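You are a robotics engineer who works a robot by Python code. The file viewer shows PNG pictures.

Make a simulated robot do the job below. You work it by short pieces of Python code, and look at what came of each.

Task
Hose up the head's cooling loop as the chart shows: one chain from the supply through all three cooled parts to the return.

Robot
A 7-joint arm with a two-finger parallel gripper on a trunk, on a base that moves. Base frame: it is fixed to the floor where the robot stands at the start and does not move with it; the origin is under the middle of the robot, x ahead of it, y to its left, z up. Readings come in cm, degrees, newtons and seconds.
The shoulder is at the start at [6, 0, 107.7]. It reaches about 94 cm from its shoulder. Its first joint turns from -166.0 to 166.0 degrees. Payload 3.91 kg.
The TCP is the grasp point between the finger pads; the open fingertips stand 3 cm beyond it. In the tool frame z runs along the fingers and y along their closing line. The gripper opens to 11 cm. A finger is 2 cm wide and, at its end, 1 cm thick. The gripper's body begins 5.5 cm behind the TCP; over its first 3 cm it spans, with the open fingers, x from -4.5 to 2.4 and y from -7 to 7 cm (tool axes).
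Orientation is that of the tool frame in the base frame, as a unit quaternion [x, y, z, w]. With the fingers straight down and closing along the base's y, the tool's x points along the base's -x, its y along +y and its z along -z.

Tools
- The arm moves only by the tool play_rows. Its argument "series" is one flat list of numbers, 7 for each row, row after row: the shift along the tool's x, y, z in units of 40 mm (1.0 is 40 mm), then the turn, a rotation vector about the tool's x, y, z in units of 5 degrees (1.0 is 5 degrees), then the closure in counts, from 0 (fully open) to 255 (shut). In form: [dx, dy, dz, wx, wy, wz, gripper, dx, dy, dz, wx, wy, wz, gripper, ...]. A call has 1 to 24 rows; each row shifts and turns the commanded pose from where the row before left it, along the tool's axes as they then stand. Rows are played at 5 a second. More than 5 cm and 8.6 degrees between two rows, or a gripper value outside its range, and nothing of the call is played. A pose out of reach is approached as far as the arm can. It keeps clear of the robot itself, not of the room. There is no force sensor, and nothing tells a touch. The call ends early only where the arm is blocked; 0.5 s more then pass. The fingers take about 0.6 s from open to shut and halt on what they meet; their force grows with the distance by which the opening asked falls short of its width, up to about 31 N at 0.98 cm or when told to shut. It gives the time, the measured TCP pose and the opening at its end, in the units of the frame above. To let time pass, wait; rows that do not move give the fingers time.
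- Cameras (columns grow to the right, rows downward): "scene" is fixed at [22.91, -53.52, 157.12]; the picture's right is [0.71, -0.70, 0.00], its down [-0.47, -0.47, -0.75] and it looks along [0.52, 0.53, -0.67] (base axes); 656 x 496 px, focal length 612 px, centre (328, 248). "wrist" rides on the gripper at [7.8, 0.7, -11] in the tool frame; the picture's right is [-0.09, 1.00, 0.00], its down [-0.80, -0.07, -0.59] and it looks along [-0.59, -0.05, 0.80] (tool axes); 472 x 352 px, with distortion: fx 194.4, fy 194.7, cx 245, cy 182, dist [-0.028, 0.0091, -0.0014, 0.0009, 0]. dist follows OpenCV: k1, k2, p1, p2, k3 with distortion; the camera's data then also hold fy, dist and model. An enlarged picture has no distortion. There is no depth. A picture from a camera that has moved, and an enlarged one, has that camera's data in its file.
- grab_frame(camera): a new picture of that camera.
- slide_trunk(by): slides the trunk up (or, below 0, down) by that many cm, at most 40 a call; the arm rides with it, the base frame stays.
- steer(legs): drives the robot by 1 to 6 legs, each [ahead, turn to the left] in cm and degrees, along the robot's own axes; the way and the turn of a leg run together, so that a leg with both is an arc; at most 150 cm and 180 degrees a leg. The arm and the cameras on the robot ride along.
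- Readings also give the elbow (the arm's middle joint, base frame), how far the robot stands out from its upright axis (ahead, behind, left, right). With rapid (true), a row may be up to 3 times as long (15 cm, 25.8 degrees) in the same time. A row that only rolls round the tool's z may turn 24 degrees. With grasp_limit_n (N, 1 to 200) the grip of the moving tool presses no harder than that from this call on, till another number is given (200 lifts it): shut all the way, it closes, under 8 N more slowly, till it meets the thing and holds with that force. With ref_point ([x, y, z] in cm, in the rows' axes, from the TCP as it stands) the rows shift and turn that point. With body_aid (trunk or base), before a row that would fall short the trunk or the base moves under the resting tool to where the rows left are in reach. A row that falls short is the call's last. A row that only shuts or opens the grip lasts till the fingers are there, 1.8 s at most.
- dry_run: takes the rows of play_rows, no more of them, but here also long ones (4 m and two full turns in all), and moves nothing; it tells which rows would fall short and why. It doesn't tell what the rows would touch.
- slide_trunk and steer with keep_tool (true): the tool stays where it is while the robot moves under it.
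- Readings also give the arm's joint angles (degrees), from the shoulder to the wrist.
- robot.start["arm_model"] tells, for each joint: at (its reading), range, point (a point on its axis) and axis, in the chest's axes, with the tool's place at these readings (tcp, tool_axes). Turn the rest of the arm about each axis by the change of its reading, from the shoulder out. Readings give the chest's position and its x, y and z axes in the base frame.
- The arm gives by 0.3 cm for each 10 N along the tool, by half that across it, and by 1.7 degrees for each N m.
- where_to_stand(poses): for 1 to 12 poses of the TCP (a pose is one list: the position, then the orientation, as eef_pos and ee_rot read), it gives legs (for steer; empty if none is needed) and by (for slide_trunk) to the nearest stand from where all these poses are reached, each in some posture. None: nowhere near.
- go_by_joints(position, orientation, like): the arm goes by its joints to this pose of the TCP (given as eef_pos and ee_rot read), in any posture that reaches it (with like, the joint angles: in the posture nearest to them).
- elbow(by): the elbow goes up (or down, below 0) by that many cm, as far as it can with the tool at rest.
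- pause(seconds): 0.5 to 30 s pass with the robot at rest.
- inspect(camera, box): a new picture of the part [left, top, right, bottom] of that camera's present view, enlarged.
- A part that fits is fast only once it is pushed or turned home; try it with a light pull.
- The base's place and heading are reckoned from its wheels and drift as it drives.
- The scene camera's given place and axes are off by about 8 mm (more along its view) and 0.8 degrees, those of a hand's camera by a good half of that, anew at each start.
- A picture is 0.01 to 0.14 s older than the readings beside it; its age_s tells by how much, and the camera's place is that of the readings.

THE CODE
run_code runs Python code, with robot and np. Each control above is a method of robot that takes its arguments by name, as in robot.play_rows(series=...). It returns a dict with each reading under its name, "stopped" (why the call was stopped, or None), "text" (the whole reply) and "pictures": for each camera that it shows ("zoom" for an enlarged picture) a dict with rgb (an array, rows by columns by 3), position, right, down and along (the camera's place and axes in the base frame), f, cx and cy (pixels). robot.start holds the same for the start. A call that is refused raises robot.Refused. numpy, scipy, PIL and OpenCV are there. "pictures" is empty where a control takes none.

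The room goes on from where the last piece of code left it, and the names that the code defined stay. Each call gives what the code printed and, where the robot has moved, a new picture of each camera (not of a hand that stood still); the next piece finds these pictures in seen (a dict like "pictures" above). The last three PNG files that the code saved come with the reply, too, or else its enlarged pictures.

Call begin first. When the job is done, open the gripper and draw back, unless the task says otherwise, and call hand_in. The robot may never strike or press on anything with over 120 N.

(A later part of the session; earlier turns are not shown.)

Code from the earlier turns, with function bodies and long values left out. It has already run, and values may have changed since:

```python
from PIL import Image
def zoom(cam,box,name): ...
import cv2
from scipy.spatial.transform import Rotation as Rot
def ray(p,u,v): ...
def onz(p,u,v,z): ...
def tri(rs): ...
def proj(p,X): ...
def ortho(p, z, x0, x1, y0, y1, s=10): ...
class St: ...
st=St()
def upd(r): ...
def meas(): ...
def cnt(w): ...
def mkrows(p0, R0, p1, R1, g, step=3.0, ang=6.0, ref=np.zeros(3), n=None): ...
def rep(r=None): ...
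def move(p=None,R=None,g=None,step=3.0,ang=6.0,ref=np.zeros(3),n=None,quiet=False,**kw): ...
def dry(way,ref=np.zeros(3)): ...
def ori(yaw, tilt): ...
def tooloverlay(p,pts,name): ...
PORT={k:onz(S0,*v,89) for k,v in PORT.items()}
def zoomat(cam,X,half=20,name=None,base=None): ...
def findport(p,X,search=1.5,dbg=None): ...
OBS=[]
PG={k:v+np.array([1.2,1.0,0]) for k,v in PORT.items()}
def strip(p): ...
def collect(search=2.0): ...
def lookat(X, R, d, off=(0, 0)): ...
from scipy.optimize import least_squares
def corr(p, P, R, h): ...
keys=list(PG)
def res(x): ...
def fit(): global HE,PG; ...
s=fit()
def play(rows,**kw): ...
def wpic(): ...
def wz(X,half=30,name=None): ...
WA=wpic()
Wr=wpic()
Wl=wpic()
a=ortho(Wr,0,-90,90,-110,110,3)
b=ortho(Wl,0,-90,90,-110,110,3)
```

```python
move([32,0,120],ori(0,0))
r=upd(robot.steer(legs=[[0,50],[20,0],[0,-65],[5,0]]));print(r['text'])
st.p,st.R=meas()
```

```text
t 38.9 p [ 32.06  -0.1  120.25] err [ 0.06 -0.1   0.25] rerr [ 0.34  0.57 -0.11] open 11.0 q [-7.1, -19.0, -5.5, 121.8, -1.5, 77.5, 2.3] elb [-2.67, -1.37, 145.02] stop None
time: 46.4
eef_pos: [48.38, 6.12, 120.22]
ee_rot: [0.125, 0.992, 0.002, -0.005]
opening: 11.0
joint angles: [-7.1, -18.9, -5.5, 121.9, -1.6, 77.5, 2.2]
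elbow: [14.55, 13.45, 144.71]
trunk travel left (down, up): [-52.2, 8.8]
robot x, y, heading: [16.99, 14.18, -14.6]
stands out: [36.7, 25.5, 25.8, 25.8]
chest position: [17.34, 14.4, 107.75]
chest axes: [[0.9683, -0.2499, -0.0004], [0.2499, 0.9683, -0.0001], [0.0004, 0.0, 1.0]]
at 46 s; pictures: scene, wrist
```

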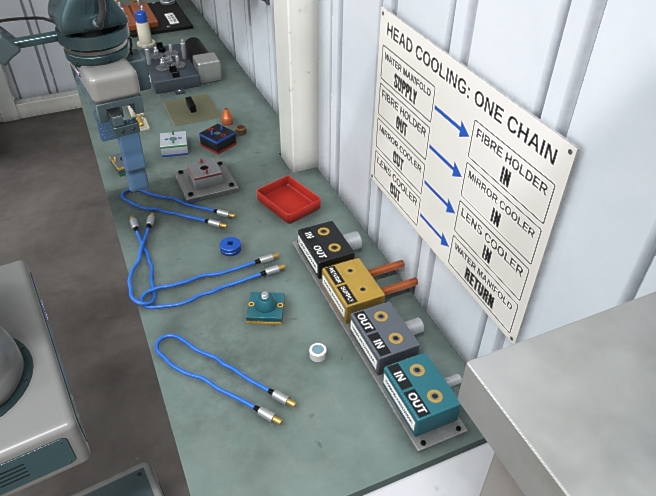

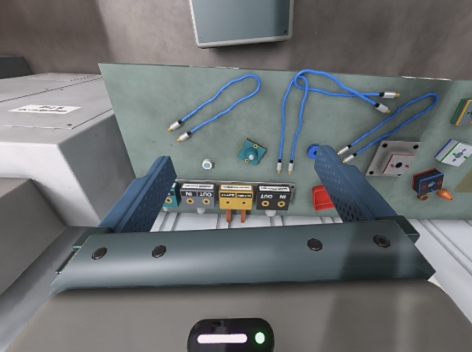

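```python
AM=robot.start['arm_model']
def fk(q,dz=0,elb=False):
    T=np.eye(4);pts=[]
    for i in range(7):
        a=np.array(AM['axis'][i]);a=a/np.linalg.norm(a);p=np.array(AM['point'][i])
        pts.append((T@np.r_[p,1])[:3])
        Rm=Rot.from_rotvec(a*np.radians(q[i]-AM['at'][i])).as_matrix()
        M=np.eye(4);M[:3,:3]=Rm;M[:3,3]=p-Rm@p;T=T@M
    C=np.array(st.r['chest axes']).T;c=np.array(st.r['chest position'])+[0,0,dz]
    p=c+C@(T@np.r_[AM['tcp'],1])[:3];R=Rot.from_matrix(C@T[:3,:3]@np.array(AM['tool_axes']).T)
    if elb: return p,R,[c+C@x for x in pts]
    return p,R
print(fk(st.r['joint angles'])[0],meas()[0])
LO_=np.array(AM['range'])[:,0];HI_=np.array(AM['range'])[:,1]
def ik(p,R,q0,dz=0,w3=0.02):
    def f(q):
        pp,RR=fk(q,dz);return np.r_[pp-p,np.degrees((RR*R.inv()).as_rotvec())*0.5,q[2]*w3]
    s=least_squares(f,np.clip(q0,LO_+1,HI_-1),bounds=(LO_,HI_))
    return s.x,np.linalg.norm(s.fun[:6])
cands=dict(A=([53,-12,85],ori(102,-45),-120),B=([71,11,85],ori(162,-45),-160),B2=([71,11,85],ori(162,-45),160),C=([62,35,85],ori(-120,-45),120),D=([75,29,85],ori(112,-45),-120),FO=([66.5,-29,90],ori(-21,45),0),SU=([75,-8,90],ori(-21,45),0),LI=([80.5,7,90],ori(-21,45),0))
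for dz in [0,-12,-22]:
    print(dz)
    for k,(p,R,q7) in cands.items():
        q,e=ik(np.array(p),R,[0,20,0,100,0,50,q7],dz);print(' ',k,q.round(),round(e,2))
```

```text
[ 48.4    6.3  120.18] [ 48.38   6.12 120.22]
0
  A [   7.   40.   -0.  144. -126.   47.    4.] 0.0
  B [ -29.   41.  -11.  135.   18.  -38. -172.] 0.02
  B2 [-13.  41.   6. 135.  27. -43. 172.] 0.01
  C [-31.  40.   0. 137. 135.  43.   3.] 0.0
  D [-47.  54.   0.  93. -55.  58. -39.] 0.0
  FO [ 36.  41.   0. 111. -58. -25.  33.] 0.0
  SU [  8.  37.   0. 123.  -2. -25.   1.] 0.0
  LI [-14.  38.  -0. 118.  36. -24. -19.] 0.0
-12
  A [   7.   16.   -0.  145. -103.   37.  -27.] 0.0
  B [ -48.   24.  -33.  136.   16.  -19. -172.] 0.09
  B2 [-19.  20.  -0. 136.  40. -25. 159.] 0.0
  C [-31.  19.   0. 138. 113.  32.  30.] 0.0
  D [-47.  41.   0.  94. -50.  65. -49.] 0.0
  FO [  36.   27.    0.  110.   86.   21. -108.] 0.0
  SU [  8.  21.   0. 122.  -7.  -7.   6.] 0.0
  LI [-14.  23.  -0. 117.  76. -15. -61.] 0.0
-22
  A [  7.  -1.  -0. 140. -75.  37. -62.] 0.0
  B [-19.   6.  -0. 132. -94.  16. -70.] 0.0
  B2 [-19.   6.  -0. 132.  86. -16. 110.] 0.0
  C [-31.   5.   0. 134.  81.  29.  67.] 0.0
  D [-47.  33.   0.  91. -46.  74. -59.] 0.0
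  FO [ 36.  19.   0. 104.  54.  26. -73.] 0.0
  SU [  8.  11.  -0. 115.   6.   8.  -7.] 0.0
  LI [-14.  14.  -0. 111. -51.  18.  65.] 0.0
at 46 s; pictures: none, as the robot has not moved
```

```python
for dz in [-32,-38,-44]:
    print(dz)
    for k,(p,R,q7) in cands.items():
        q,e=ik(np.array(p),R,[0,20,0,100,0,50,q7],dz);print(' ',k,q.round(),round(e,2),fk(q,dz,True)[2][3].round())
```

```text
-32
  A [  7. -11.  -0. 131. -55.  46. -89.] 0.0 [ 20.  14. 114.]
  B [ -19.   -3.    0.  123.  -44.   23. -122.] 0.0 [ 25.  13. 114.]
  B2 [ 70. -21.  75. 123.  29.  19. 172.] 0.14 [ 26.  26. 112.]
  C [-31.  -4.   0. 125.  54.  37.  98.] 0.0 [ 24.  13. 114.]
  D [-47.  27.   0.  82. -44.  83. -69.] 0.0 [ 41.  24. 108.]
  FO [ 36.  14.  -0.  94.  36.  37. -52.] 0.0 [ 31.   3. 112.]
  SU [  8.   5.  -0. 105.   2.  24.  -3.] 0.0 [ 30.  10. 113.]
  LI [-14.   9.  -0. 101. -29.  30.  40.] 0.0 [ 33.  13. 113.]
-38
  A [   7.  -14.   -0.  123.  -48.   53. -100.] 0.0 [ 18.  15. 108.]
  B [ -19.   -6.    0.  116.  -31.   31. -136.] 0.0 [ 23.  13. 108.]
  B2 [ 66. -24.  67. 116.  28.  30. 172.] 0.11 [ 24.  27. 105.]
  C [-31.  -7.   0. 117.  45.  43. 111.] 0.0 [ 22.  13. 108.]
  D [-47.  26.  -0.  75. -44.  90. -75.] 0.0 [ 40.  24. 102.]
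  FO [ 36.  13.  -0.  86.  30.  45. -45.] 0.0 [ 31.   3. 106.]
  SU [ 8.  4. -0. 97.  2. 34. -2.] 0.0 [ 29.  11. 107.]
  LI [-14.   7.   0.  93. -23.  39.  33.] 0.0 [ 32.  13. 107.]
-44
  A [   7.  -15.   -0.  114.  -43.   60. -108.] 0.0 [ 17.  15. 101.]
  B [ -19.   -7.    0.  107.  -25.   40. -144.] 0.0 [ 22.  13. 102.]
  B2 [ 67. -25.  62. 107.  28.  41. 172.] 0.09 [24. 28. 99.]
  C [-31.  -9.   0. 109.  39.  51. 120.] 0.0 [ 21.  12. 102.]
  D [-47.  26.  -0.  65. -44.  97. -82.] 0.0 [40. 24. 96.]
  FO [ 36.  13.  -0.  75.  26.  53. -38.] 0.0 [ 31.   3. 100.]
  SU [ 8.  4. -0. 87.  1. 44. -2.] 0.0 [ 29.  10. 101.]
  LI [-14.   8.   0.  83. -19.  48.  27.] 0.0 [ 32.  13. 101.]
at 46 s; pictures: none, as the robot has not moved
```

```python
move([56,0,106],ori(-21,10))
r=upd(robot.slide_trunk(by=-36,keep_tool=True));print(r['text'])
st.p,st.R=meas()
OLD=OBS;OBS=[]
collect(2.3)
```

```text
t 48.1 p [ 55.85  -0.07 105.93] err [-0.15 -0.07 -0.07] rerr [ 0.08  0.41 -0.18] open 11.0 q [-3.5, -1.8, -10.3, 132.0, -0.5, 40.1, 0.2] elb [25.36, 11.66, 145.98] stop None
time: 53.8
eef_pos: [55.94, -0.01, 106.02]
ee_rot: [0.182, 0.979, -0.015, 0.086]
opening: 11.0
joint angles: [-3.9, -5.3, -9.3, 74.2, -1.1, 101.0, 0.8]
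elbow: [23.08, 12.41, 110.1]
trunk travel left (down, up): [-16.2, 44.8]
robot x, y, heading: [16.99, 14.19, -14.6]
stands out: [44.5, 25.5, 25.8, 25.8]
chest position: [17.31, 14.3, 71.99]
chest axes: [[0.9682, -0.2501, 0.0001], [0.2501, 0.9682, 0.0], [-0.0001, 0.0001, 1.0]]
[('LO', 16, 1.2), ('RE', 15, 1.06), ('SU', 14, 1.03), ('MO', 16, 1.23), ('MI', 16, 1.26)]
at 54 s; pictures: scene, wrist, 094_zoom.png, 095_zoom.png, 096_zoom.png
```

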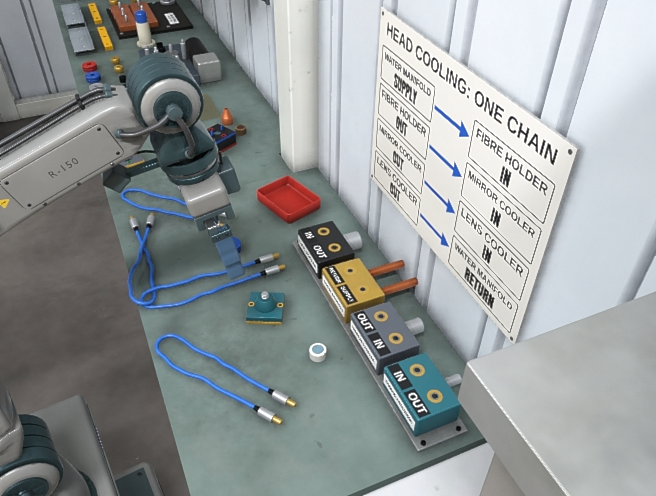

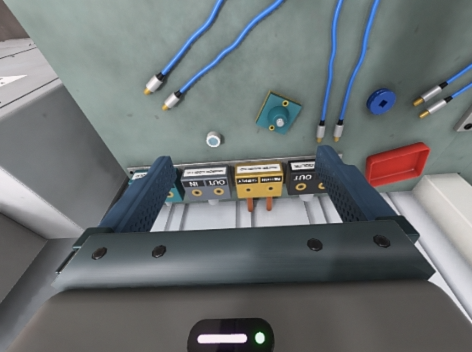

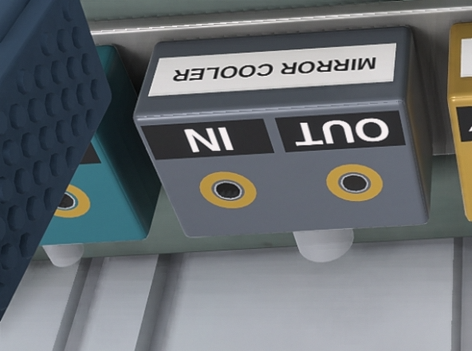

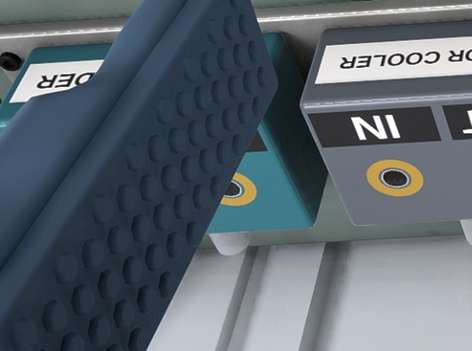

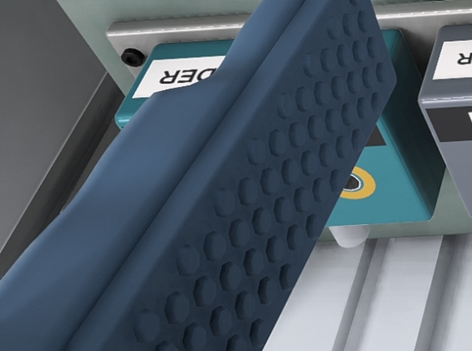

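```python
def settle(): upd(robot.pause(seconds=0.5))
for X,R,d in [(PG['MI'],ori(-25,40),26),(PG['SU'],ori(-21,44),25),(PG['LO'],ori(-21,42),25),(PG['RE'],ori(-21,15),26),(PG['MO'],ori(-40,20),27),(PG['SU'],ori(30,5),30)]:
    p=lookat(X,R,d);print(p)
    move(p,R);settle();collect()
for p,R in [([66,-8,102],ori(90,-25)),([72,-8,99],ori(125,-45)),([76,4,99],ori(140,-50))]:
    move(p,R);settle();collect()
s=fit()
print((s.fun[:-6]*0.04).reshape(-1,2).T)
```

```text
[ 63.09 -14.07  95.48]
t 55.7 p [ 63.15 -14.15  95.54] err [ 0.06 -0.08  0.06] rerr [-0.28  0.3  -0.08] open 11.0 q [1.5, -5.7, -19.4, 99.6, 6.7, 46.7, -14.0] elb [22.51, 11.5, 110.09] stop None
[('RE', 13, 1.62), ('SU', 10, 1.34), ('MO', 8, 1.33), ('MI', 7, 1.28), ('FI', 9, 1.38), ('FO', 11, 1.55)]
[67.19 -4.38 94.51]
t 57.4 p [67.29 -4.43 94.35] err [ 0.1  -0.05 -0.16] rerr [-0.11  0.18 -0.18] open 11.0 q [-2.1, -8.7, -7.8, 106.4, -2.8, 38.5, 2.1] elb [21.16, 12.51, 110.12] stop None
[('LO', 3, 1.53), ('RE', 5, 1.13), ('SU', 9, 1.08), ('MO', 16, 1.39), ('MI', 22, 1.58)]
[71.53  6.05 94.9 ]
t 59.1 p [71.44  5.99 94.73] err [-0.09 -0.06 -0.17] rerr [-0.07  0.06 -0.02] open 11.0 q [-4.8, -5.2, 6.2, 101.7, -16.4, 44.1, 25.5] elb [23.34, 13.16, 110.06] stop None
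[('LI', 14, 1.29), ('LO', 18, 1.22), ('RE', 23, 1.16), ('SU', 28, 1.32)]
[72.69 -1.27 99.22]
t 61.0 p [72.68 -1.17 99.21] err [-0.01  0.1  -0.01] rerr [-0.19 -0.04  0.29] open 11.0 q [0.8, 13.8, 0.2, 64.1, -1.8, 87.2, 5.5] elb [35.47, 9.65, 107.78] stop None
[('LI', 11, 1.49), ('LO', 11, 1.31), ('RE', 13, 1.06), ('SU', 16, 1.12), ('MO', 21, 1.53)]
[68.51 -9.09 99.25]
t 63.1 p [68.57 -9.06 99.06] err [ 0.06  0.03 -0.19] rerr [-0.22 -0.03  0.05] open 11.0 q [4.7, 9.1, -5.2, 71.4, -4.7, 80.2, 15.9] elb [32.18, 9.34, 108.95] stop None
[('RE', 5, 1.38), ('SU', 6, 1.16), ('MO', 10, 1.26), ('MI', 13, 1.29)]
[ 70.9  -10.53 103.52]
NOTE ['out of reach, approached as far as the arm can: row 12 (row 12: joint 6 at its end (1 is at the shoulder); short by 0.6 cm and 6.0 degrees)']
t 66.1 p [ 70.53 -10.3  102.96] err [-0.37  0.23 -0.56] rerr [-0.22 -1.88 -5.87] open 11.0 q [14.1, 30.7, 2.3, 29.0, 3.5, 115.3, -49.2] elb [43.1, 2.13, 102.46] stop None
STOPPED time: 66.1
eef_pos: [70.53, -10.3, 102.96]
ee_rot: [-0.209, 0.976, 0.003, 0.058]
opening: 11.0
joint angles: [14.1, 30.7, 2.3, 29.0, 3.5, 115.3, -49.2]
elbow: [43.1, 2.13, 102.46]
out of reach, approached as far as the arm can: row 12 (row 12: joint 6 at its end (1 is at the shoulder); short by 0.6 cm and 6.0 degrees)
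joints allow a turn about the tool's z of: [220.0, -130.0]
trunk travel left (down, up): [-16.2, 44.8]
robot x, y, heading: [16.99, 14.19, -14.6]
stands out: [62.9, 25.5, 25.8, 25.8]
chest position: [17.2, 14.37, 71.67]
chest axes: [[0.9682, -0.2501, 0.0001], [0.2501, 0.9682, 0.0], [-0.0001, 0.0, 1.0]]
Traceback (most recent call last):
  File "code18", line 4, in <module>
    move(p,R);settle();collect()
    ~~~~^^^^^
  File "code5", line 38, in move
    r=play(mkrows(st.p,st.R,p-R.apply(ref),R,g,step,ang,ref,n),**kw)
  File "code12", line 12, in play
    rep();print('STOPPED',r['text']);st.p,st.R=meas();raise RuntimeError('stopped')
                                                      ^^^^^^^^^^^^^^^^^^^^^^^^^^^^^
RuntimeError: stopped
at 66 s; pictures: scene, wrist, 145_zoom.png, 146_zoom.png, 147_zoom.png
```

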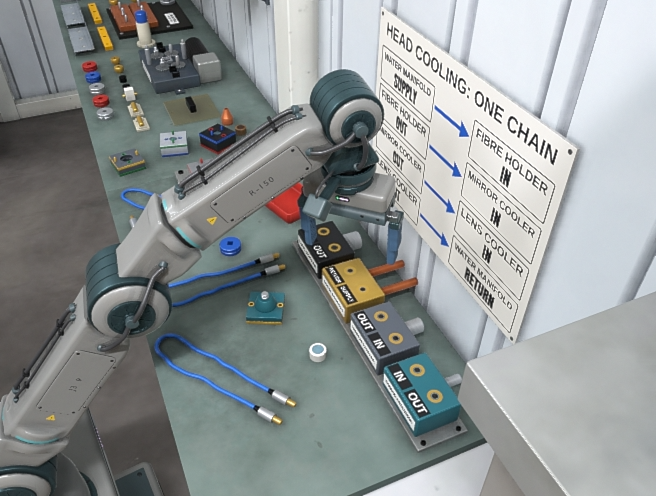

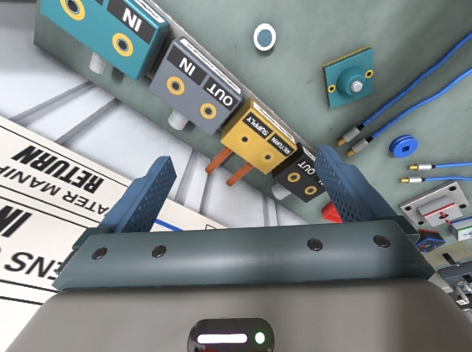

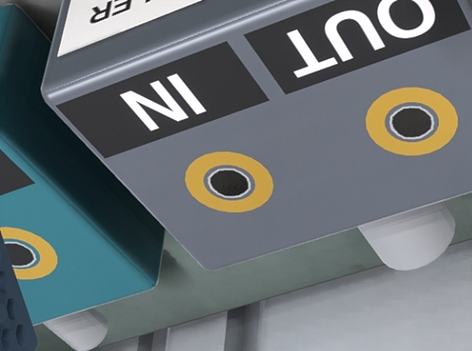

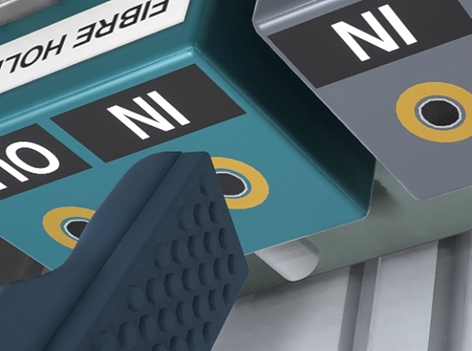

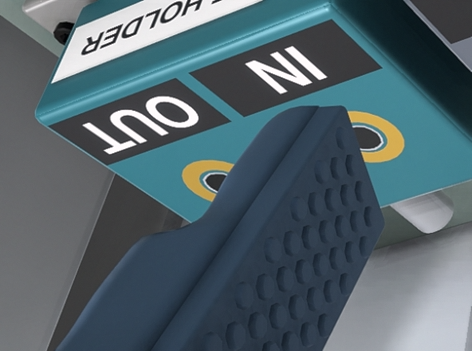

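```python
def okway(way,ref=np.zeros(3)):
    rows=[];p,R=st.p,st.R;ref=np.array(ref,float)
    for (p1,R1) in way:
        p1=np.array(p1,float)-R1.apply(ref)
        rows+=mkrows(p,R,p1,R1,st.g,15,25,ref);p,R=p1,R1
    t=robot.dry_run(series=[float(x) for row in rows[:24] for x in row])['text']
    if 'every row' not in t: print(t)
    return 'every row' in t
def go(p,R=None,**kw):
    R=st.R if R is None else R
    assert okway([(p,R)],kw.get('ref',np.zeros(3)))
    return move(p,R,**kw)
settle();collect()
for p,R in [([62,-8,100],ori(60,-10)),([66,-12,98],ori(110,-40)),([72,-12,98],ori(125,-45)),([76,2,98],ori(135,-50))]:
    go(p,R);settle();collect()
s=fit()
print((s.fun[:-6]*0.04).reshape(-1,2).T)
```

```text
[('LI', 6, 1.27), ('LO', 6, 1.23), ('RE', 5, 1.07), ('SU', 3, 1.06), ('MO', 5, 1.41), ('MI', 9, 1.7)]
t 68.5 p [61.92 -8.06 99.98] err [-0.08 -0.06 -0.02] rerr [-0.1 -0.1  0.4] open 11.0 q [13.0, 11.3, 5.2, 64.8, -11.3, 104.7, -85.7] elb [33.23, 8.0, 108.22] stop None
[('RE', 17, 1.15), ('MO', 19, 1.55)]
t 71.4 p [ 66.07 -11.98  97.91] err [ 0.07  0.02 -0.09] rerr [-0.4   0.23  0.36] open 11.0 q [11.3, 2.4, 8.3, 86.9, -34.0, 67.5, -121.3] elb [28.0, 10.83, 109.37] stop None
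[('MO', 29, 1.28), ('MI', 27, 1.3), ('FI', 25, 1.42), ('FO', 25, 1.53)]
t 72.9 p [ 71.78 -11.83  97.98] err [-0.22  0.17 -0.02] rerr [-0.13  0.07  0.32] open 11.0 q [11.3, 5.5, 9.1, 85.2, -32.8, 55.7, -131.8] elb [30.09, 10.21, 109.4] stop None
[('SU', 25, 1.08), ('MO', 22, 1.23), ('MI', 22, 1.27), ('FI', 21, 1.43), ('FO', 22, 1.57)]
t 74.7 p [75.86  2.03 98.14] err [-0.14  0.03  0.14] rerr [-0.28 -0.24  0.02] open 11.0 q [0.4, 4.2, 16.4, 89.2, -43.8, 55.8, -118.6] elb [29.36, 11.89, 109.26] stop None
[('LI', 34, 1.27), ('LO', 34, 1.19), ('RE', 35, 1.06), ('SU', 35, 1.13), ('MO', 35, 1.5)]
HE [-0.24  0.12  0.78  0.35  0.57 -1.03] sd [0.03 0.04 0.04 0.09 0.08 0.05 0.05 0.03 0.06] rms cm 0.05890912462704667
LI [81.61  6.48 87.14]
LO [79.95  2.05 87.12]
RE [77.72 -3.93 87.14]
SU [76.04 -8.38 87.17]
MO [ 73.79 -14.35  87.14]
MI [ 72.12 -18.84  87.13]
FI [ 69.95 -24.85  87.13]
FO [ 68.27 -29.39  87.14]
[[-0.01 -0.02 -0.02 -0.    0.01  0.03  0.   -0.04 -0.04  0.    0.01 -0.01 -0.07 -0.04 -0.04  0.   -0.03 -0.03 -0.06 -0.04  0.06  0.05  0.01  0.02
   0.03  0.02  0.03  0.03  0.05  0.    0.   -0.04 -0.03 -0.01  0.    0.01  0.03  0.1   0.08  0.03  0.03  0.    0.02  0.01 -0.04 -0.03  0.03 -0.
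  -0.   -0.02 -0.01]
 [-0.03 -0.01 -0.01 -0.01 -0.01 -0.02 -0.01 -0.02 -0.02  0.   -0.    0.06  0.05  0.06  0.04  0.02 -0.03 -0.05 -0.05 -0.04 -0.02 -0.03 -0.01 -0.
  -0.01 -0.02 -0.01 -0.   -0.    0.07  0.06  0.05  0.07  0.07  0.12  0.04  0.05 -0.12 -0.13 -0.19 -0.26  0.18  0.17  0.15  0.09  0.06 -0.03 -0.02
  -0.04 -0.02 -0.03]]
at 75 s; pictures: scene, wrist, 195_zoom.png, 196_zoom.png, 197_zoom.png
```

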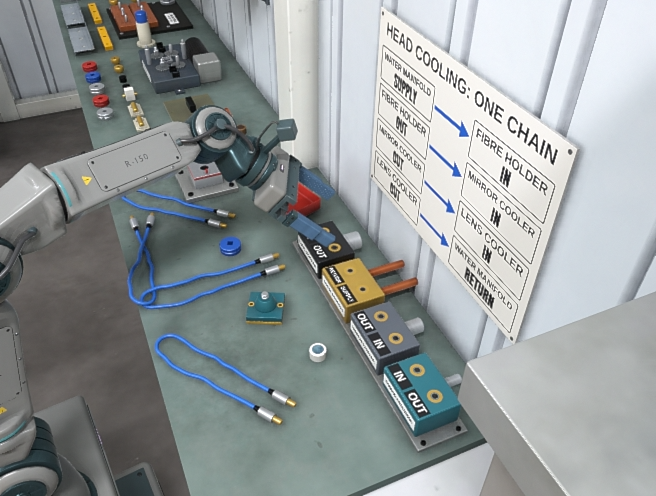

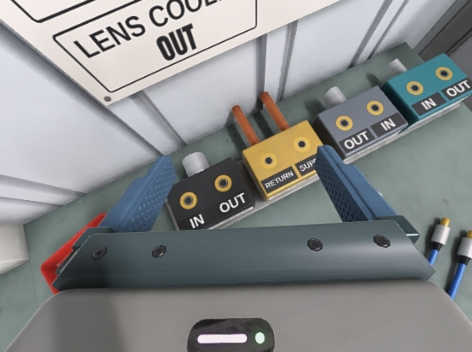

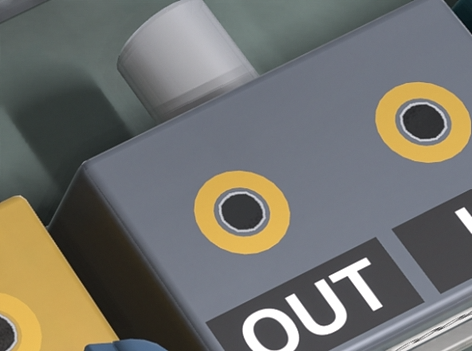

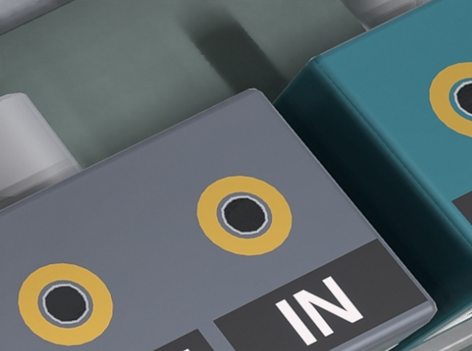

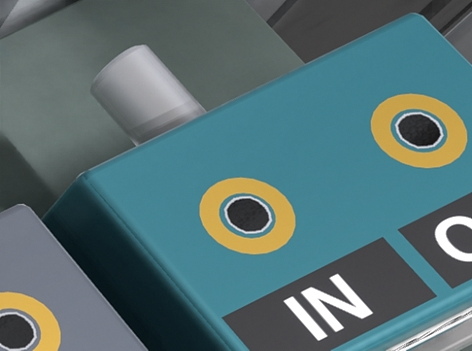

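```python
def fit2(sp=0.06,sr=0.12,verbose=True):
    global HE,PG
    allo=[(0,)+o for o in OBS]+[(1,)+o for o in OLD]
    vid={}
    for o in allo: vid.setdefault(tuple(o[2]),len(vid))
    nv=len(vid)
    def f(x):
        h=x[:6];X=dict(zip(keys,x[6:30].reshape(-1,3)));T=x[30:34];V=x[34:].reshape(-1,6);r=[]
        cache={}
        for old,k,P,R,z,uv in allo:
            i=vid[tuple(P)]
            if i not in cache: cache[i]=corr(z,P,R,h)
            q=dict(z);q.update({a:cache[i][a] for a in ['position','right','down','along']})
            Y=X[k]
            if old: Y=Y+T[:3]+np.radians(T[3])*np.cross([0,0,1],Y-[75,-10,0])
            Y=Y+V[i,:3]+np.cross(np.radians(V[i,3:]),Y-P)
            d=np.linalg.norm(Y-q['position'])
            r+=list((proj(q,Y)-uv)*d/q['f']/0.015)
        return np.r_[r,h[:3]/0.5,h[3:]/0.5,T/1.0,(V[:,:3]/sp).ravel(),(V[:,3:]/sr).ravel()]
    x0=np.r_[HE,np.array([PG[k] for k in keys]).ravel(),np.zeros(4+6*nv)]
    s=least_squares(f,x0,max_nfev=8)
    HE=s.x[:6];PG=dict(zip(keys,s.x[6:30].reshape(-1,3)))
    cov=np.linalg.inv(s.jac.T@s.jac)
    print('HE',HE,'sd',np.sqrt(np.diag(cov))[:9],'rms',np.sqrt(np.mean(s.fun[:2*len(allo)]**2))*0.015,'T',s.x[30:34])
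    if verbose: print(s.x[34:].reshape(-1,6))
    for k in keys: print(k,PG[k])
fit2()
def ov(p,pts,name=None,col=(255,0,0),up=2):
    im=cv2.resize(p['rgb'],None,fx=up,fy=up,interpolation=cv2.INTER_CUBIC)
    for q in pts:
        u=(proj(p,q)+0.5)*up-0.5;cv2.circle(im,(int(round(u[0])),int(round(u[1]))),2,col,-1)
    if name: Image.fromarray(im).save(name)
    return im
def T2W(q):
    P,R=meas();return P+R.apply(q)
ims=[]
for y in [-5.5,5.5]:
    z=wz(T2W([0,y,2]),30)
    ims.append(ov(z,[T2W([x,y,zz]) for x in(-1,1) for zz in (3,2,1,0)]+[T2W([1,y+np.sign(y),3])],up=1))
Image.fromarray(np.hstack(ims)).save('a.png')
```

```text
HE [-0.13  0.06  0.73  0.07  0.29 -0.85] sd [0.05 0.04 0.07 0.07 0.1  0.09 0.06 0.04 0.07] rms 0.0033820758288675076 T [0.19 0.17 0.01 0.16]
[[ 0.02 -0.01  0.05  0.01 -0.12 -0.04]
 [ 0.06  0.02  0.02 -0.03 -0.04  0.02]
 [-0.03  0.05 -0.04  0.    0.05  0.01]
 [ 0.   -0.   -0.03  0.01  0.02 -0.  ]
 [-0.   -0.03 -0.04 -0.03  0.02 -0.01]
 [ 0.01 -0.02  0.02 -0.02 -0.02 -0.01]
 [-0.07  0.    0.04  0.03  0.06 -0.01]
 [-0.01 -0.07 -0.01 -0.08  0.03 -0.03]
 [ 0.05  0.1  -0.01  0.1  -0.04  0.03]
 [ 0.08 -0.09 -0.01 -0.07 -0.06 -0.03]
 [-0.11  0.04 -0.    0.04  0.08 -0.05]
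 [-0.   -0.   -0.03  0.04  0.04 -0.01]
 [-0.08 -0.03 -0.02 -0.06  0.11 -0.06]
 [ 0.02 -0.08  0.03 -0.05 -0.04 -0.05]
 [ 0.03  0.11 -0.03  0.15 -0.04  0.04]
 [ 0.03  0.01  0.05 -0.01 -0.05  0.05]]
LI [81.73  6.52 87.22]
LO [80.03  2.06 87.22]
RE [77.75 -3.89 87.22]
SU [76.05 -8.36 87.22]
MO [ 73.77 -14.32  87.19]
MI [ 72.06 -18.8   87.19]
FI [ 69.78 -24.77  87.18]
FO [ 68.06 -29.25  87.18]
at 75 s; pictures: a.png
```

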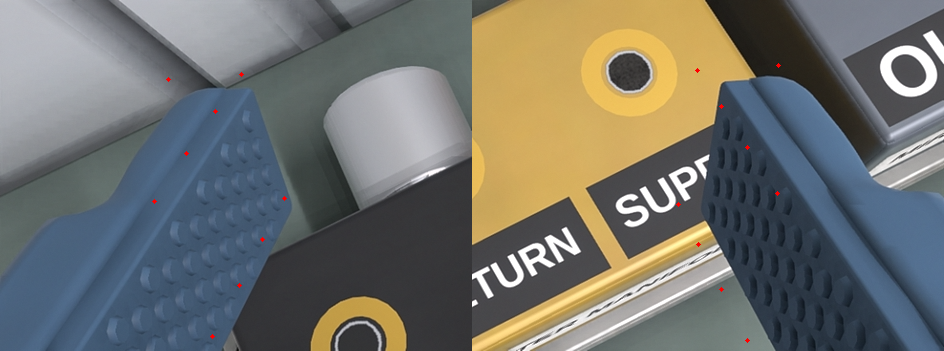

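```python
def toolray(p,u,v):
    P,R=meas();o,d=ray(p,u,v);return R.inv().apply(o-P),R.inv().apply(d)
zl=wz(T2W([0,-5.5,2]),30);zr=wz(T2W([0,5.5,2]),30)
def shifted(r,dy): return (r[0]-np.array([0,dy,0]),r[1])
for a,b in [((250,88),(250,81)),((293,208),(230,212))]:
    print(tri([shifted(toolray(zl,*a),-5.5),shifted(toolray(zr,*b),5.5)]))
move(g=255)
z0=wz(T2W([0,0,2]),30)
a=ov(z0,[T2W([x,0,zz]) for x in(-1,1) for zz in (3,2,1,0)],up=2)
Image.fromarray(a).save('a.png')
zs=zoomat('scene',T2W([0,0,0]),42,'b.png')
```

```text
(array([0.97, 0.22, 2.67]), [0.02, 0.02])
(array([-0.96,  0.23,  2.68]), [0.01, 0.01])
t 76.2 p [75.89  2.07 98.11] err [-0.11  0.07  0.11] rerr [-0.23 -0.1   0.04] open 0.0 q [0.4, 4.2, 16.5, 89.2, -43.7, 55.7, -118.7] elb [29.67, 12.29, 109.34] stop None
at 76 s; pictures: scene, wrist, a.png, b.png
```

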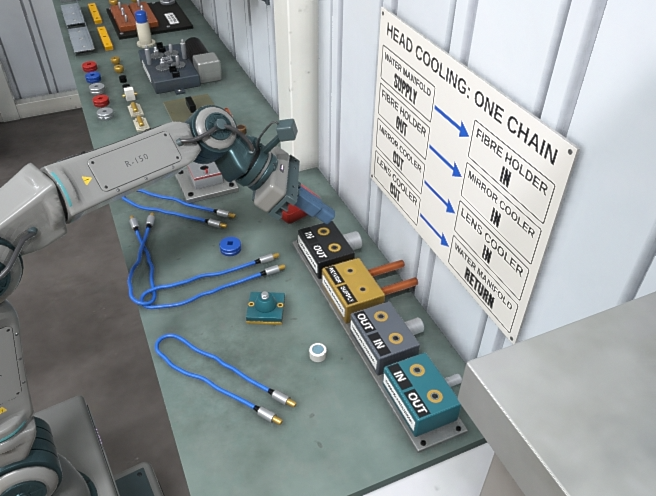

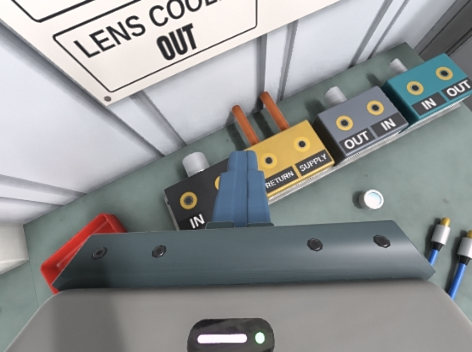

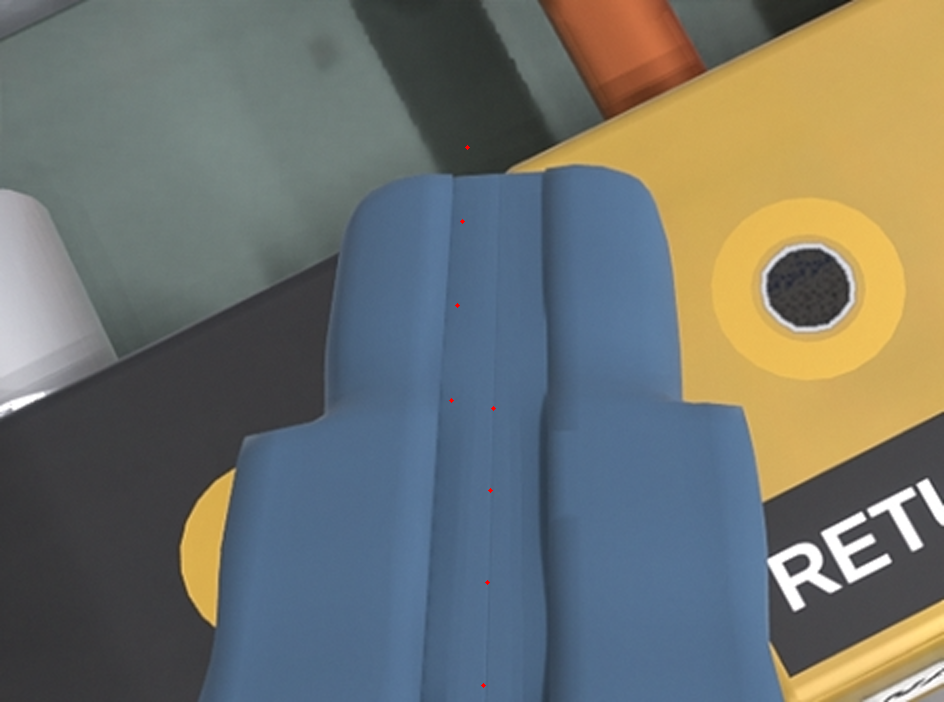

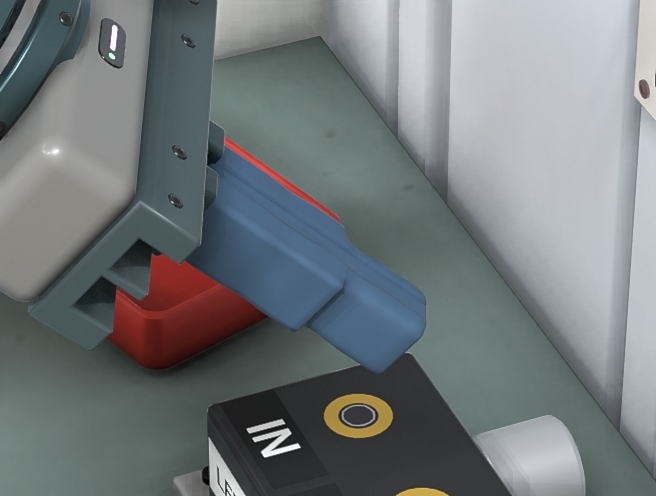

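```python
move(g=0)
go([58,-16,99],ori(102,-45));settle()
V1=wz(np.array([54,-13,83.5]),32,'a.png')
go([54,-22,96],ori(102,-45));settle()
V2=wz(np.array([54,-13,83.5]),40,'b.png')
```

```text
t 77.2 p [75.9   2.05 98.01] err [-0.1   0.05  0.01] rerr [-0.23 -0.1   0.04] open 11.0 q [0.3, 4.2, 16.5, 89.2, -43.8, 55.7, -118.6] elb [29.67, 12.29, 109.34] stop None
t 79.5 p [ 57.95 -16.    99.15] err [-0.05  0.    0.15] rerr [-0.07 -0.03  0.05] open 11.0 q [12.8, -5.7, 2.2, 95.8, -38.3, 64.5, -118.1] elb [23.34, 13.05, 109.53] stop None
t 81.0 p [ 53.97 -22.15  95.99] err [-0.03 -0.15 -0.01] rerr [-0.13 -0.11  0.07] open 11.0 q [16.8, -6.5, -4.9, 101.5, -36.1, 54.0, -125.0] elb [22.42, 12.67, 109.72] stop None
at 81 s; pictures: scene, wrist, a.png, b.png
```

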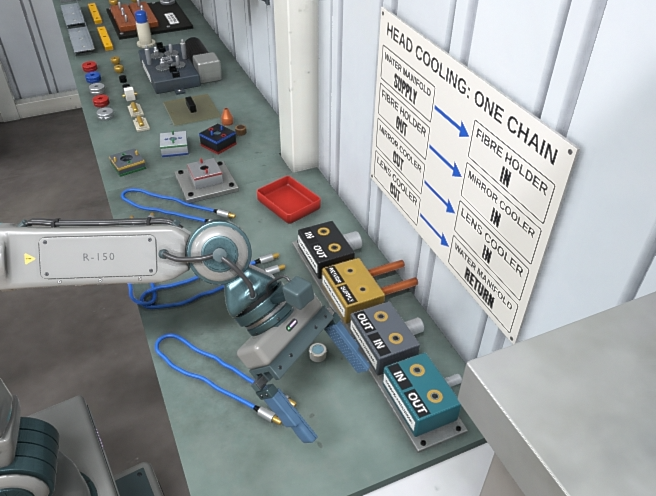

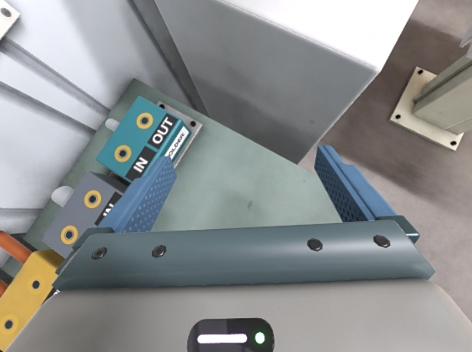

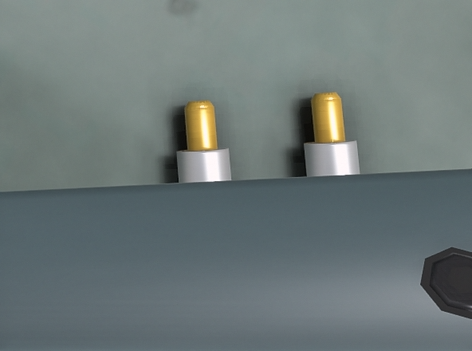

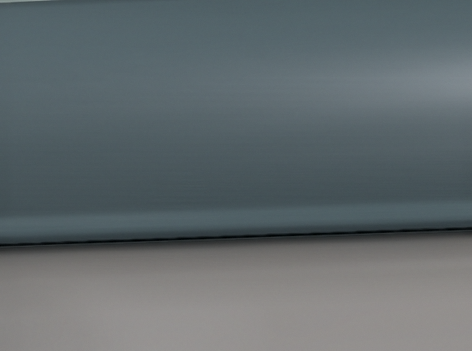

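```python
def wz(X,half=30,name=None,up=2):
    P,R=meas();z=corr(zoomat('wrist',X,half,None,base=wpic()),P,R,HE)
    if name: Image.fromarray(cv2.resize(z['rgb'],None,fx=up,fy=up,interpolation=cv2.INTER_CUBIC)).save(name)
    return z
def ray2(p,u,v,up=2): return ray(p,(u+.5)/up-.5,(v+.5)/up-.5)
def onz2(p,u,v,z):
    o,d=ray2(p,u,v); return o+d*(z-o[2])/d[2]
go([54,-11.5,92],ori(102,-45));settle()
V2=wz(np.array([54,-13,83.5]),32,'a.png')
go([62,-6,93],ori(102,-45));settle()
V3=wz(np.array([54,-13,83.5]),32,'b.png')
```

```text
t 82.7 p [ 54.15 -11.62  92.  ] err [ 0.15 -0.12  0.  ] rerr [-0.25 -0.01  0.12] open 11.0 q [17.0, -13.9, 9.1, 114.9, -41.2, 57.5, -108.0] elb [18.75, 16.44, 109.59] stop None
t 84.3 p [62.08 -5.99 92.94] err [ 0.08  0.01 -0.06] rerr [-0.    0.06  0.02] open 11.0 q [12.4, -4.2, 18.3, 104.2, -44.1, 68.2, -97.6] elb [24.48, 13.8, 109.87] stop None
at 85 s; pictures: scene, wrist, a.png, b.png
```

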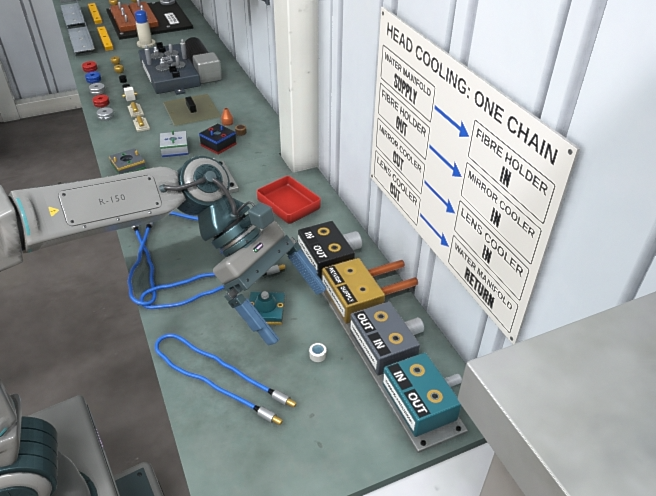

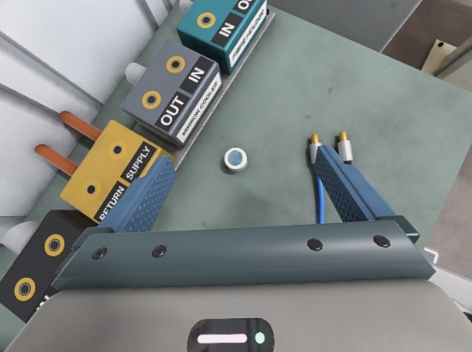

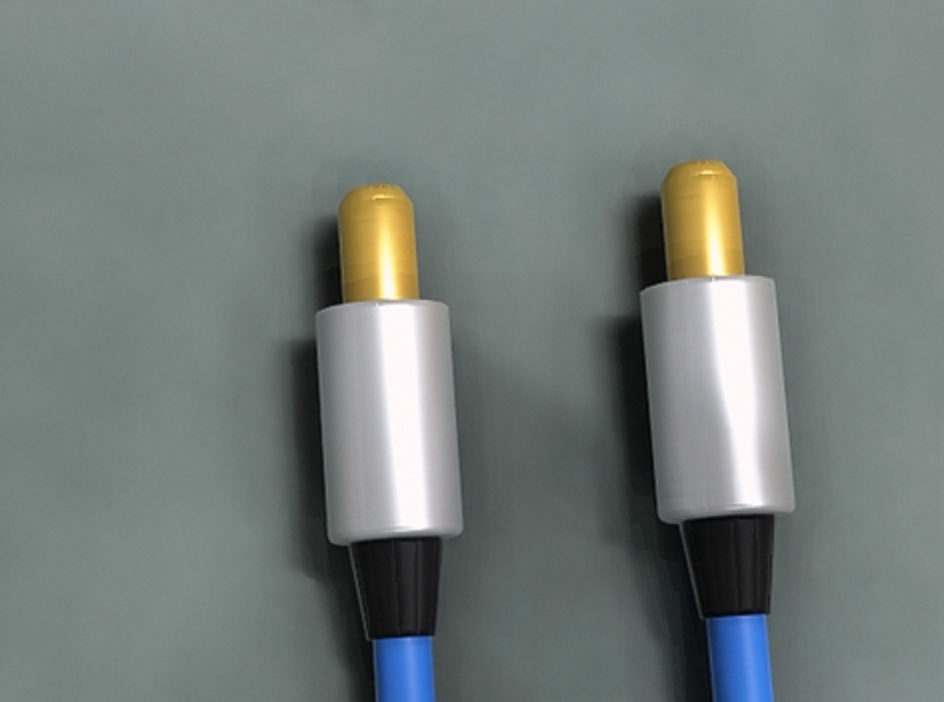

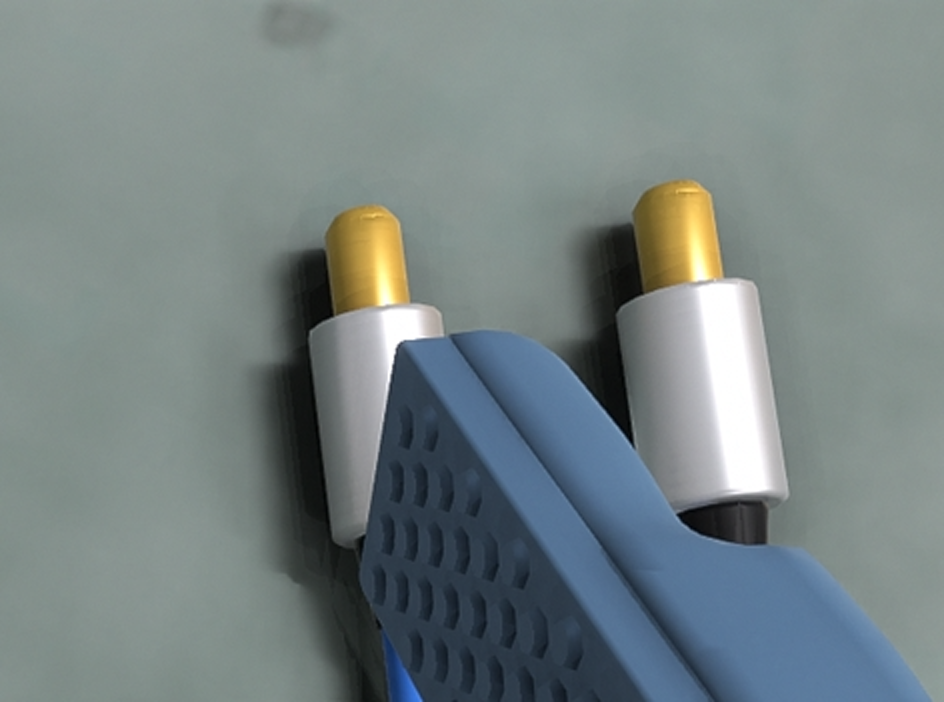

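```python
for a,b,c in [((375,186),(362,209),(199.5,101)),((698,162),(671,183),(326,93))]:
    print(tri([ray2(V2,*a),ray2(V3,*b)]),tri([ray2(V2,*a),ray2(V3,*b),ray(V1,*c)]))
zp=tri([ray2(V2,698,162),ray2(V3,671,183)])[0][2]
for pts in [[(375,184),(316,309),(449,304),(329,543),(463,535),(373,638),(434,635),(341,270),(416,266)],[(698,160),(640,288),(775,279),(659,521),(794,512),(706,617),(767,614),(664,245),(742,241)]]:
    Q=[onz2(V2,*p,zp) for p in pts]
    f=(Q[1]+Q[2])/2;b=(Q[3]+Q[4])/2;h=(Q[5]+Q[6])/2
    N=np.linalg.norm
    print('tip',Q[0],'front',f,'back',b,'tiplen',N(Q[0]-f),'body',N(f-b),'relief',N(h-b),'dia',N(Q[1]-Q[2]),N(Q[3]-Q[4]),'hose',N(Q[5]-Q[6]),'tipdia',N(Q[7]-Q[8]),'head',np.degrees(np.arctan2(*(Q[0]-h)[[1,0]])))
```

```text
(array([ 55.33, -14.58,  83.38]), [0.01, 0.01]) (array([ 55.31, -14.68,  83.16]), [0.07, 0.03, 0.06])
(array([ 52.1 , -15.32,  83.39]), [0.01, 0.01]) (array([ 52.04, -15.44,  83.14]), [0.08, 0.03, 0.06])
tip [ 55.33 -14.59  83.39] front [ 55.05 -13.34  83.39] back [ 54.53 -11.03  83.39] tiplen 1.2825783925072443 body 2.370415133968337 relief 0.9714130988508136 dia 1.3599170669344516 1.3478864122414558 hose 0.608843187720515 tipdia 0.769584316812325 head -77.18035718947996
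tip [ 52.1  -15.33  83.39] front [ 51.82 -14.07  83.39] back [ 51.31 -11.76  83.39] tiplen 1.2862003779617217 body 2.363752666835703 relief 0.981325971081361 dia 1.3639491929005665 1.3406119397912486 hose 0.6005009809137027 tipdia 0.7896149265322989 head -77.34592274124124
at 85 s; pictures: none, as the robot has not moved
```

```python
SOBS=[]
go([50,0,100],ori(102,-45))
base=robot.grab_frame(camera='scene')['pictures']['scene']
for k in keys:
    z=zoomat('scene',PORT[k],42,base=base)
    b=findport(z,PORT[k],1.0)
    print(k,b)
    if b is not None: SOBS.append((PG[k],strip(z),b[1]))
zA=zoomat('scene',np.array([52.5,-15,84.5]),42,'a.png',base=base)
```

```text
t 87.7 p [ 50.09   0.13 100.11] err [0.09 0.13 0.11] rerr [-0.13 -0.11  0.07] open 11.0 q [-31.9, -22.5, -8.7, 108.2, -48.3, 90.7, -94.9] elb [12.65, 8.8, 108.19] stop None
LI (np.float64(3.2622435636888114), array([328.45, 255.83]), np.float64(1.0790038681175675), np.float64(0.6619229590946555))
LO (np.float64(3.992363866114525), array([333.77, 256.67]), np.float64(1.0785115765808193), np.float64(0.6820721415116773))
RE (np.float64(3.4471237485954545), array([331.53, 257.23]), np.float64(0.9863865853323462), np.float64(0.6824300356184387))
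SU (np.float64(4.383599110435075), array([335.22, 255.17]), np.float64(0.9966847285061672), np.float64(0.699991868918551))
MO (np.float64(1.851789287592561), array([330.38, 255.58]), np.float64(1.175513478115592), np.float64(0.8519360172073063))
MI (np.float64(2.2029225670891655), array([329.25, 255.14]), np.float64(1.1927377732746784), np.float64(0.8917053086782292))
FI (np.float64(4.887369276366927), array([326.2 , 254.17]), np.float64(1.2331661266140066), np.float64(0.962104907279319))
FO (np.float64(1.5973452893611482), array([329.61, 254.49]), np.float64(1.263868730624159), np.float64(1.0064076030732385))
at 88 s; pictures: scene, wrist, a.png
```

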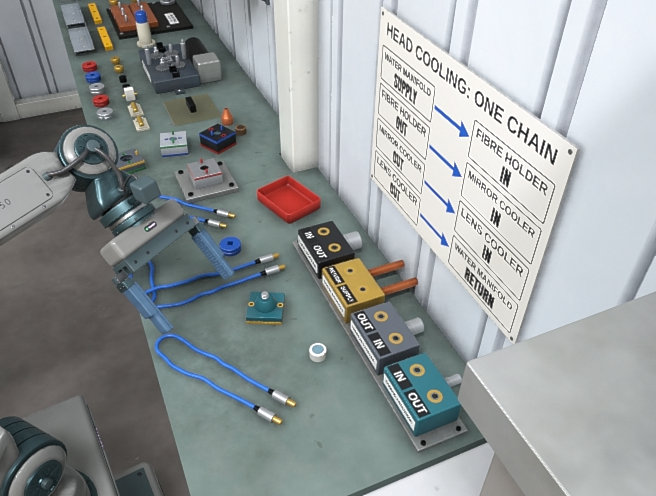

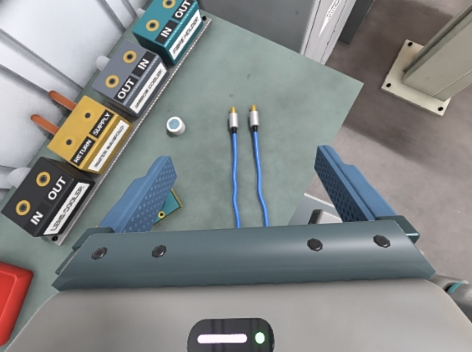

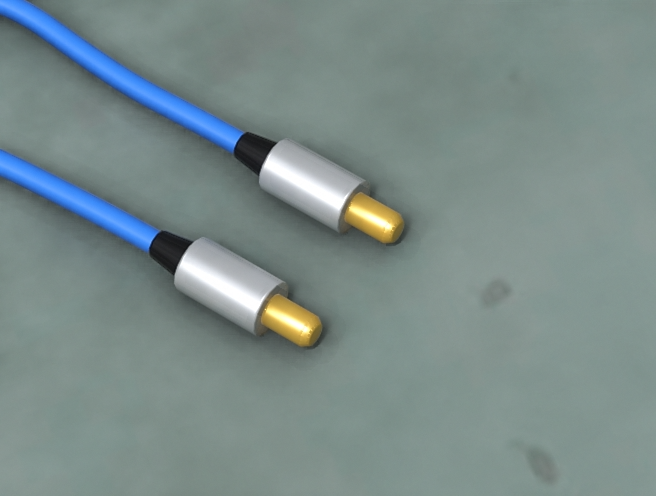

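```python
from scipy.ndimage import map_coordinates,gaussian_filter
TL,BL,RB,RT=1.3,2.4,0.69,0.395
def plugpts(tip,a,c,parts='all'):
    # a: unit vector toward the tip. Returns silhouette points and outward directions
    pts=[];out=[]
    def side(s0,s1,r0,r1,n):
        for f in np.linspace(0,1,n):
            s=s0+(s1-s0)*f;r=r0+(r1-r0)*f
            X=tip-a*s;v=c-X;v=v-a*(v@a);d=np.linalg.norm(v);v/=d;w=np.cross(a,v)
            for sg in(1,-1):
                e=sg*w*np.sqrt(1-(r/d)**2)+v*r/d
                pts.append(X+r*e);out.append(sg*w)
    side(0.35,TL-0.2,RT,RT,5);side(TL+0.2,TL+BL-0.2,RB,RB,10);side(TL+BL+0.3,TL+BL+0.9,0.455,0.355,3)
    for s,r,sg,angs in [(TL+0.02,RB-0.02,1,(-65,-50,50,65)),(TL+BL-0.02,RB-0.02,-1,(-65,-50,-20,0,20,50,65)),(0.02,0.25,1,(-50,-25,0,25,50))]:
        X=tip-a*s;v=c-X;facing=(v@a)*sg>0;v=v-a*(v@a);v/=np.linalg.norm(v);w=np.cross(a,v)
        for an in np.radians(angs):
            if facing and abs(an)<0.7 and r>0.5: e=v*np.cos(an)+w*np.sin(an)
            else: e=(-v if facing else v)*np.cos(an)+w*np.sin(an)
            pts.append(X+r*e);out.append(a*sg)
    return np.array(pts),np.array(out)
def projN(p,X): return np.array([proj(p,x) for x in X])
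def fitplug(pics,par,x0,prior=None,searches=(0.3,0.15,0.08,0.05),mask=None):
    x=np.array(x0,float)
    G=[np.stack([gaussian_filter(p['rgb'][...,k].astype(float),0.8) for k in range(3)]) for p in pics]
    for sr in searches:
        M=[]
        for p,g in zip(pics,G):
            tip,a=par(x);P_,O_=plugpts(tip,a,p['position']);U=projN(p,P_);Nn=projN(p,P_+O_*0.05)-U;Nn/=np.linalg.norm(Nn,axis=1)[:,None]
            sc=p['f']/np.linalg.norm(tip-p['position']);ts=np.arange(-sr*sc-1,sr*sc+1.01,0.25)
            S=U[:,None]+ts[None,:,None]*Nn[:,None]
            V=np.stack([map_coordinates(g[k],[S[...,1],S[...,0]],order=1,mode='nearest') for k in range(3)],-1)
            D=np.linalg.norm(V[:,4:]-V[:,:-4],axis=-1);tt=ts[2:-2]
            j=(D*np.exp(-0.5*(tt/(sr*sc+1))**2)).argmax(1);w=np.clip(D[np.arange(len(j)),j]/10,0,1)
            if mask is not None: w=w*mask(p,P_)
            M.append((U+tt[j][:,None]*Nn,Nn,w,sc))
        def f(x):
            tip,a=par(x);r=[]
            for p,(E,Nn,w,sc) in zip(pics,M):
                U=projN(p,plugpts(tip,a,p['position'])[0]);r+=list(((U-E)*Nn).sum(1)*w/sc/0.02)
            return np.r_[r,prior(x) if prior else []]
        s=least_squares(f,x,loss='cauchy',max_nfev=12);x=s.x
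    return x,float(np.median(np.abs(s.fun))*0.02)
def hd(h,pitch=0): h=np.radians(h);p=np.radians(pitch);return np.array([np.cos(h)*np.cos(p),np.sin(h)*np.cos(p),np.sin(p)])
def ovplug(p,tip,a,name=None,up=2,extra=[]):
    return ov(p,list(plugpts(tip,a,p['position'])[0])+list(extra),name,up=up)
parfree=lambda x:(x[:3],hd(x[3],x[4]))
xa,e=fitplug([V2,V3],parfree,[52.1,-15.33,83.35,-77.3,0]);print(xa,e)
xb,e=fitplug([V2],parfree,[55.33,-14.59,83.35,-77.3,0],prior=lambda x:[(x[2]-xa[2])/0.01,x[4]/0.1]);print(xb,e)
ovplug(V2,*parfree(xa),'a.png')
SO=SOBS+[(xb[:3],strip(zA),np.array([395,232.])),(xa[:3],strip(zA),np.array([314,335.]))]
I=Rot.identity()
def fitscene(SO):
    global HS
    f=lambda h:np.r_[np.concatenate([(proj(corr(z,0,I,h),X)-uv)*np.linalg.norm(X-z['position'])/z['f']/0.05 for X,z,uv in SO]),h[:3]/1.0,h[3:]/0.8]
    s=least_squares(f,np.zeros(6));HS=s.x;print('HS',HS,(s.fun[:-6]*0.05).reshape(-1,2).T)
fitscene(SO)
def spic(): return corr(robot.grab_frame(camera='scene')['pictures']['scene'],0,I,HS)
def sz(X,half=42,name=None):
    z=corr(zoomat('scene',X,half,name,base=spic()),0,I,HS);return z
ovplug(corr(zA,0,I,HS),*parfree(xa),'b.png',up=1);
```

```text
[ 52.1  -15.33  83.3  -77.54  -0.55] 0.008621451512364858
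[ 55.37 -14.64  83.03 -77.35  -0.  ] 0.007534701872097252
HS [ 1.43 -1.21  0.58  0.77  0.64  0.13] [[-0.01 -0.02 -0.02 -0.01  0.    0.    0.01  0.03  0.04 -0.03]
 [ 0.01  0.   -0.01 -0.01 -0.    0.    0.02  0.04  0.06 -0.12]]
at 88 s; pictures: a.png, b.png
```

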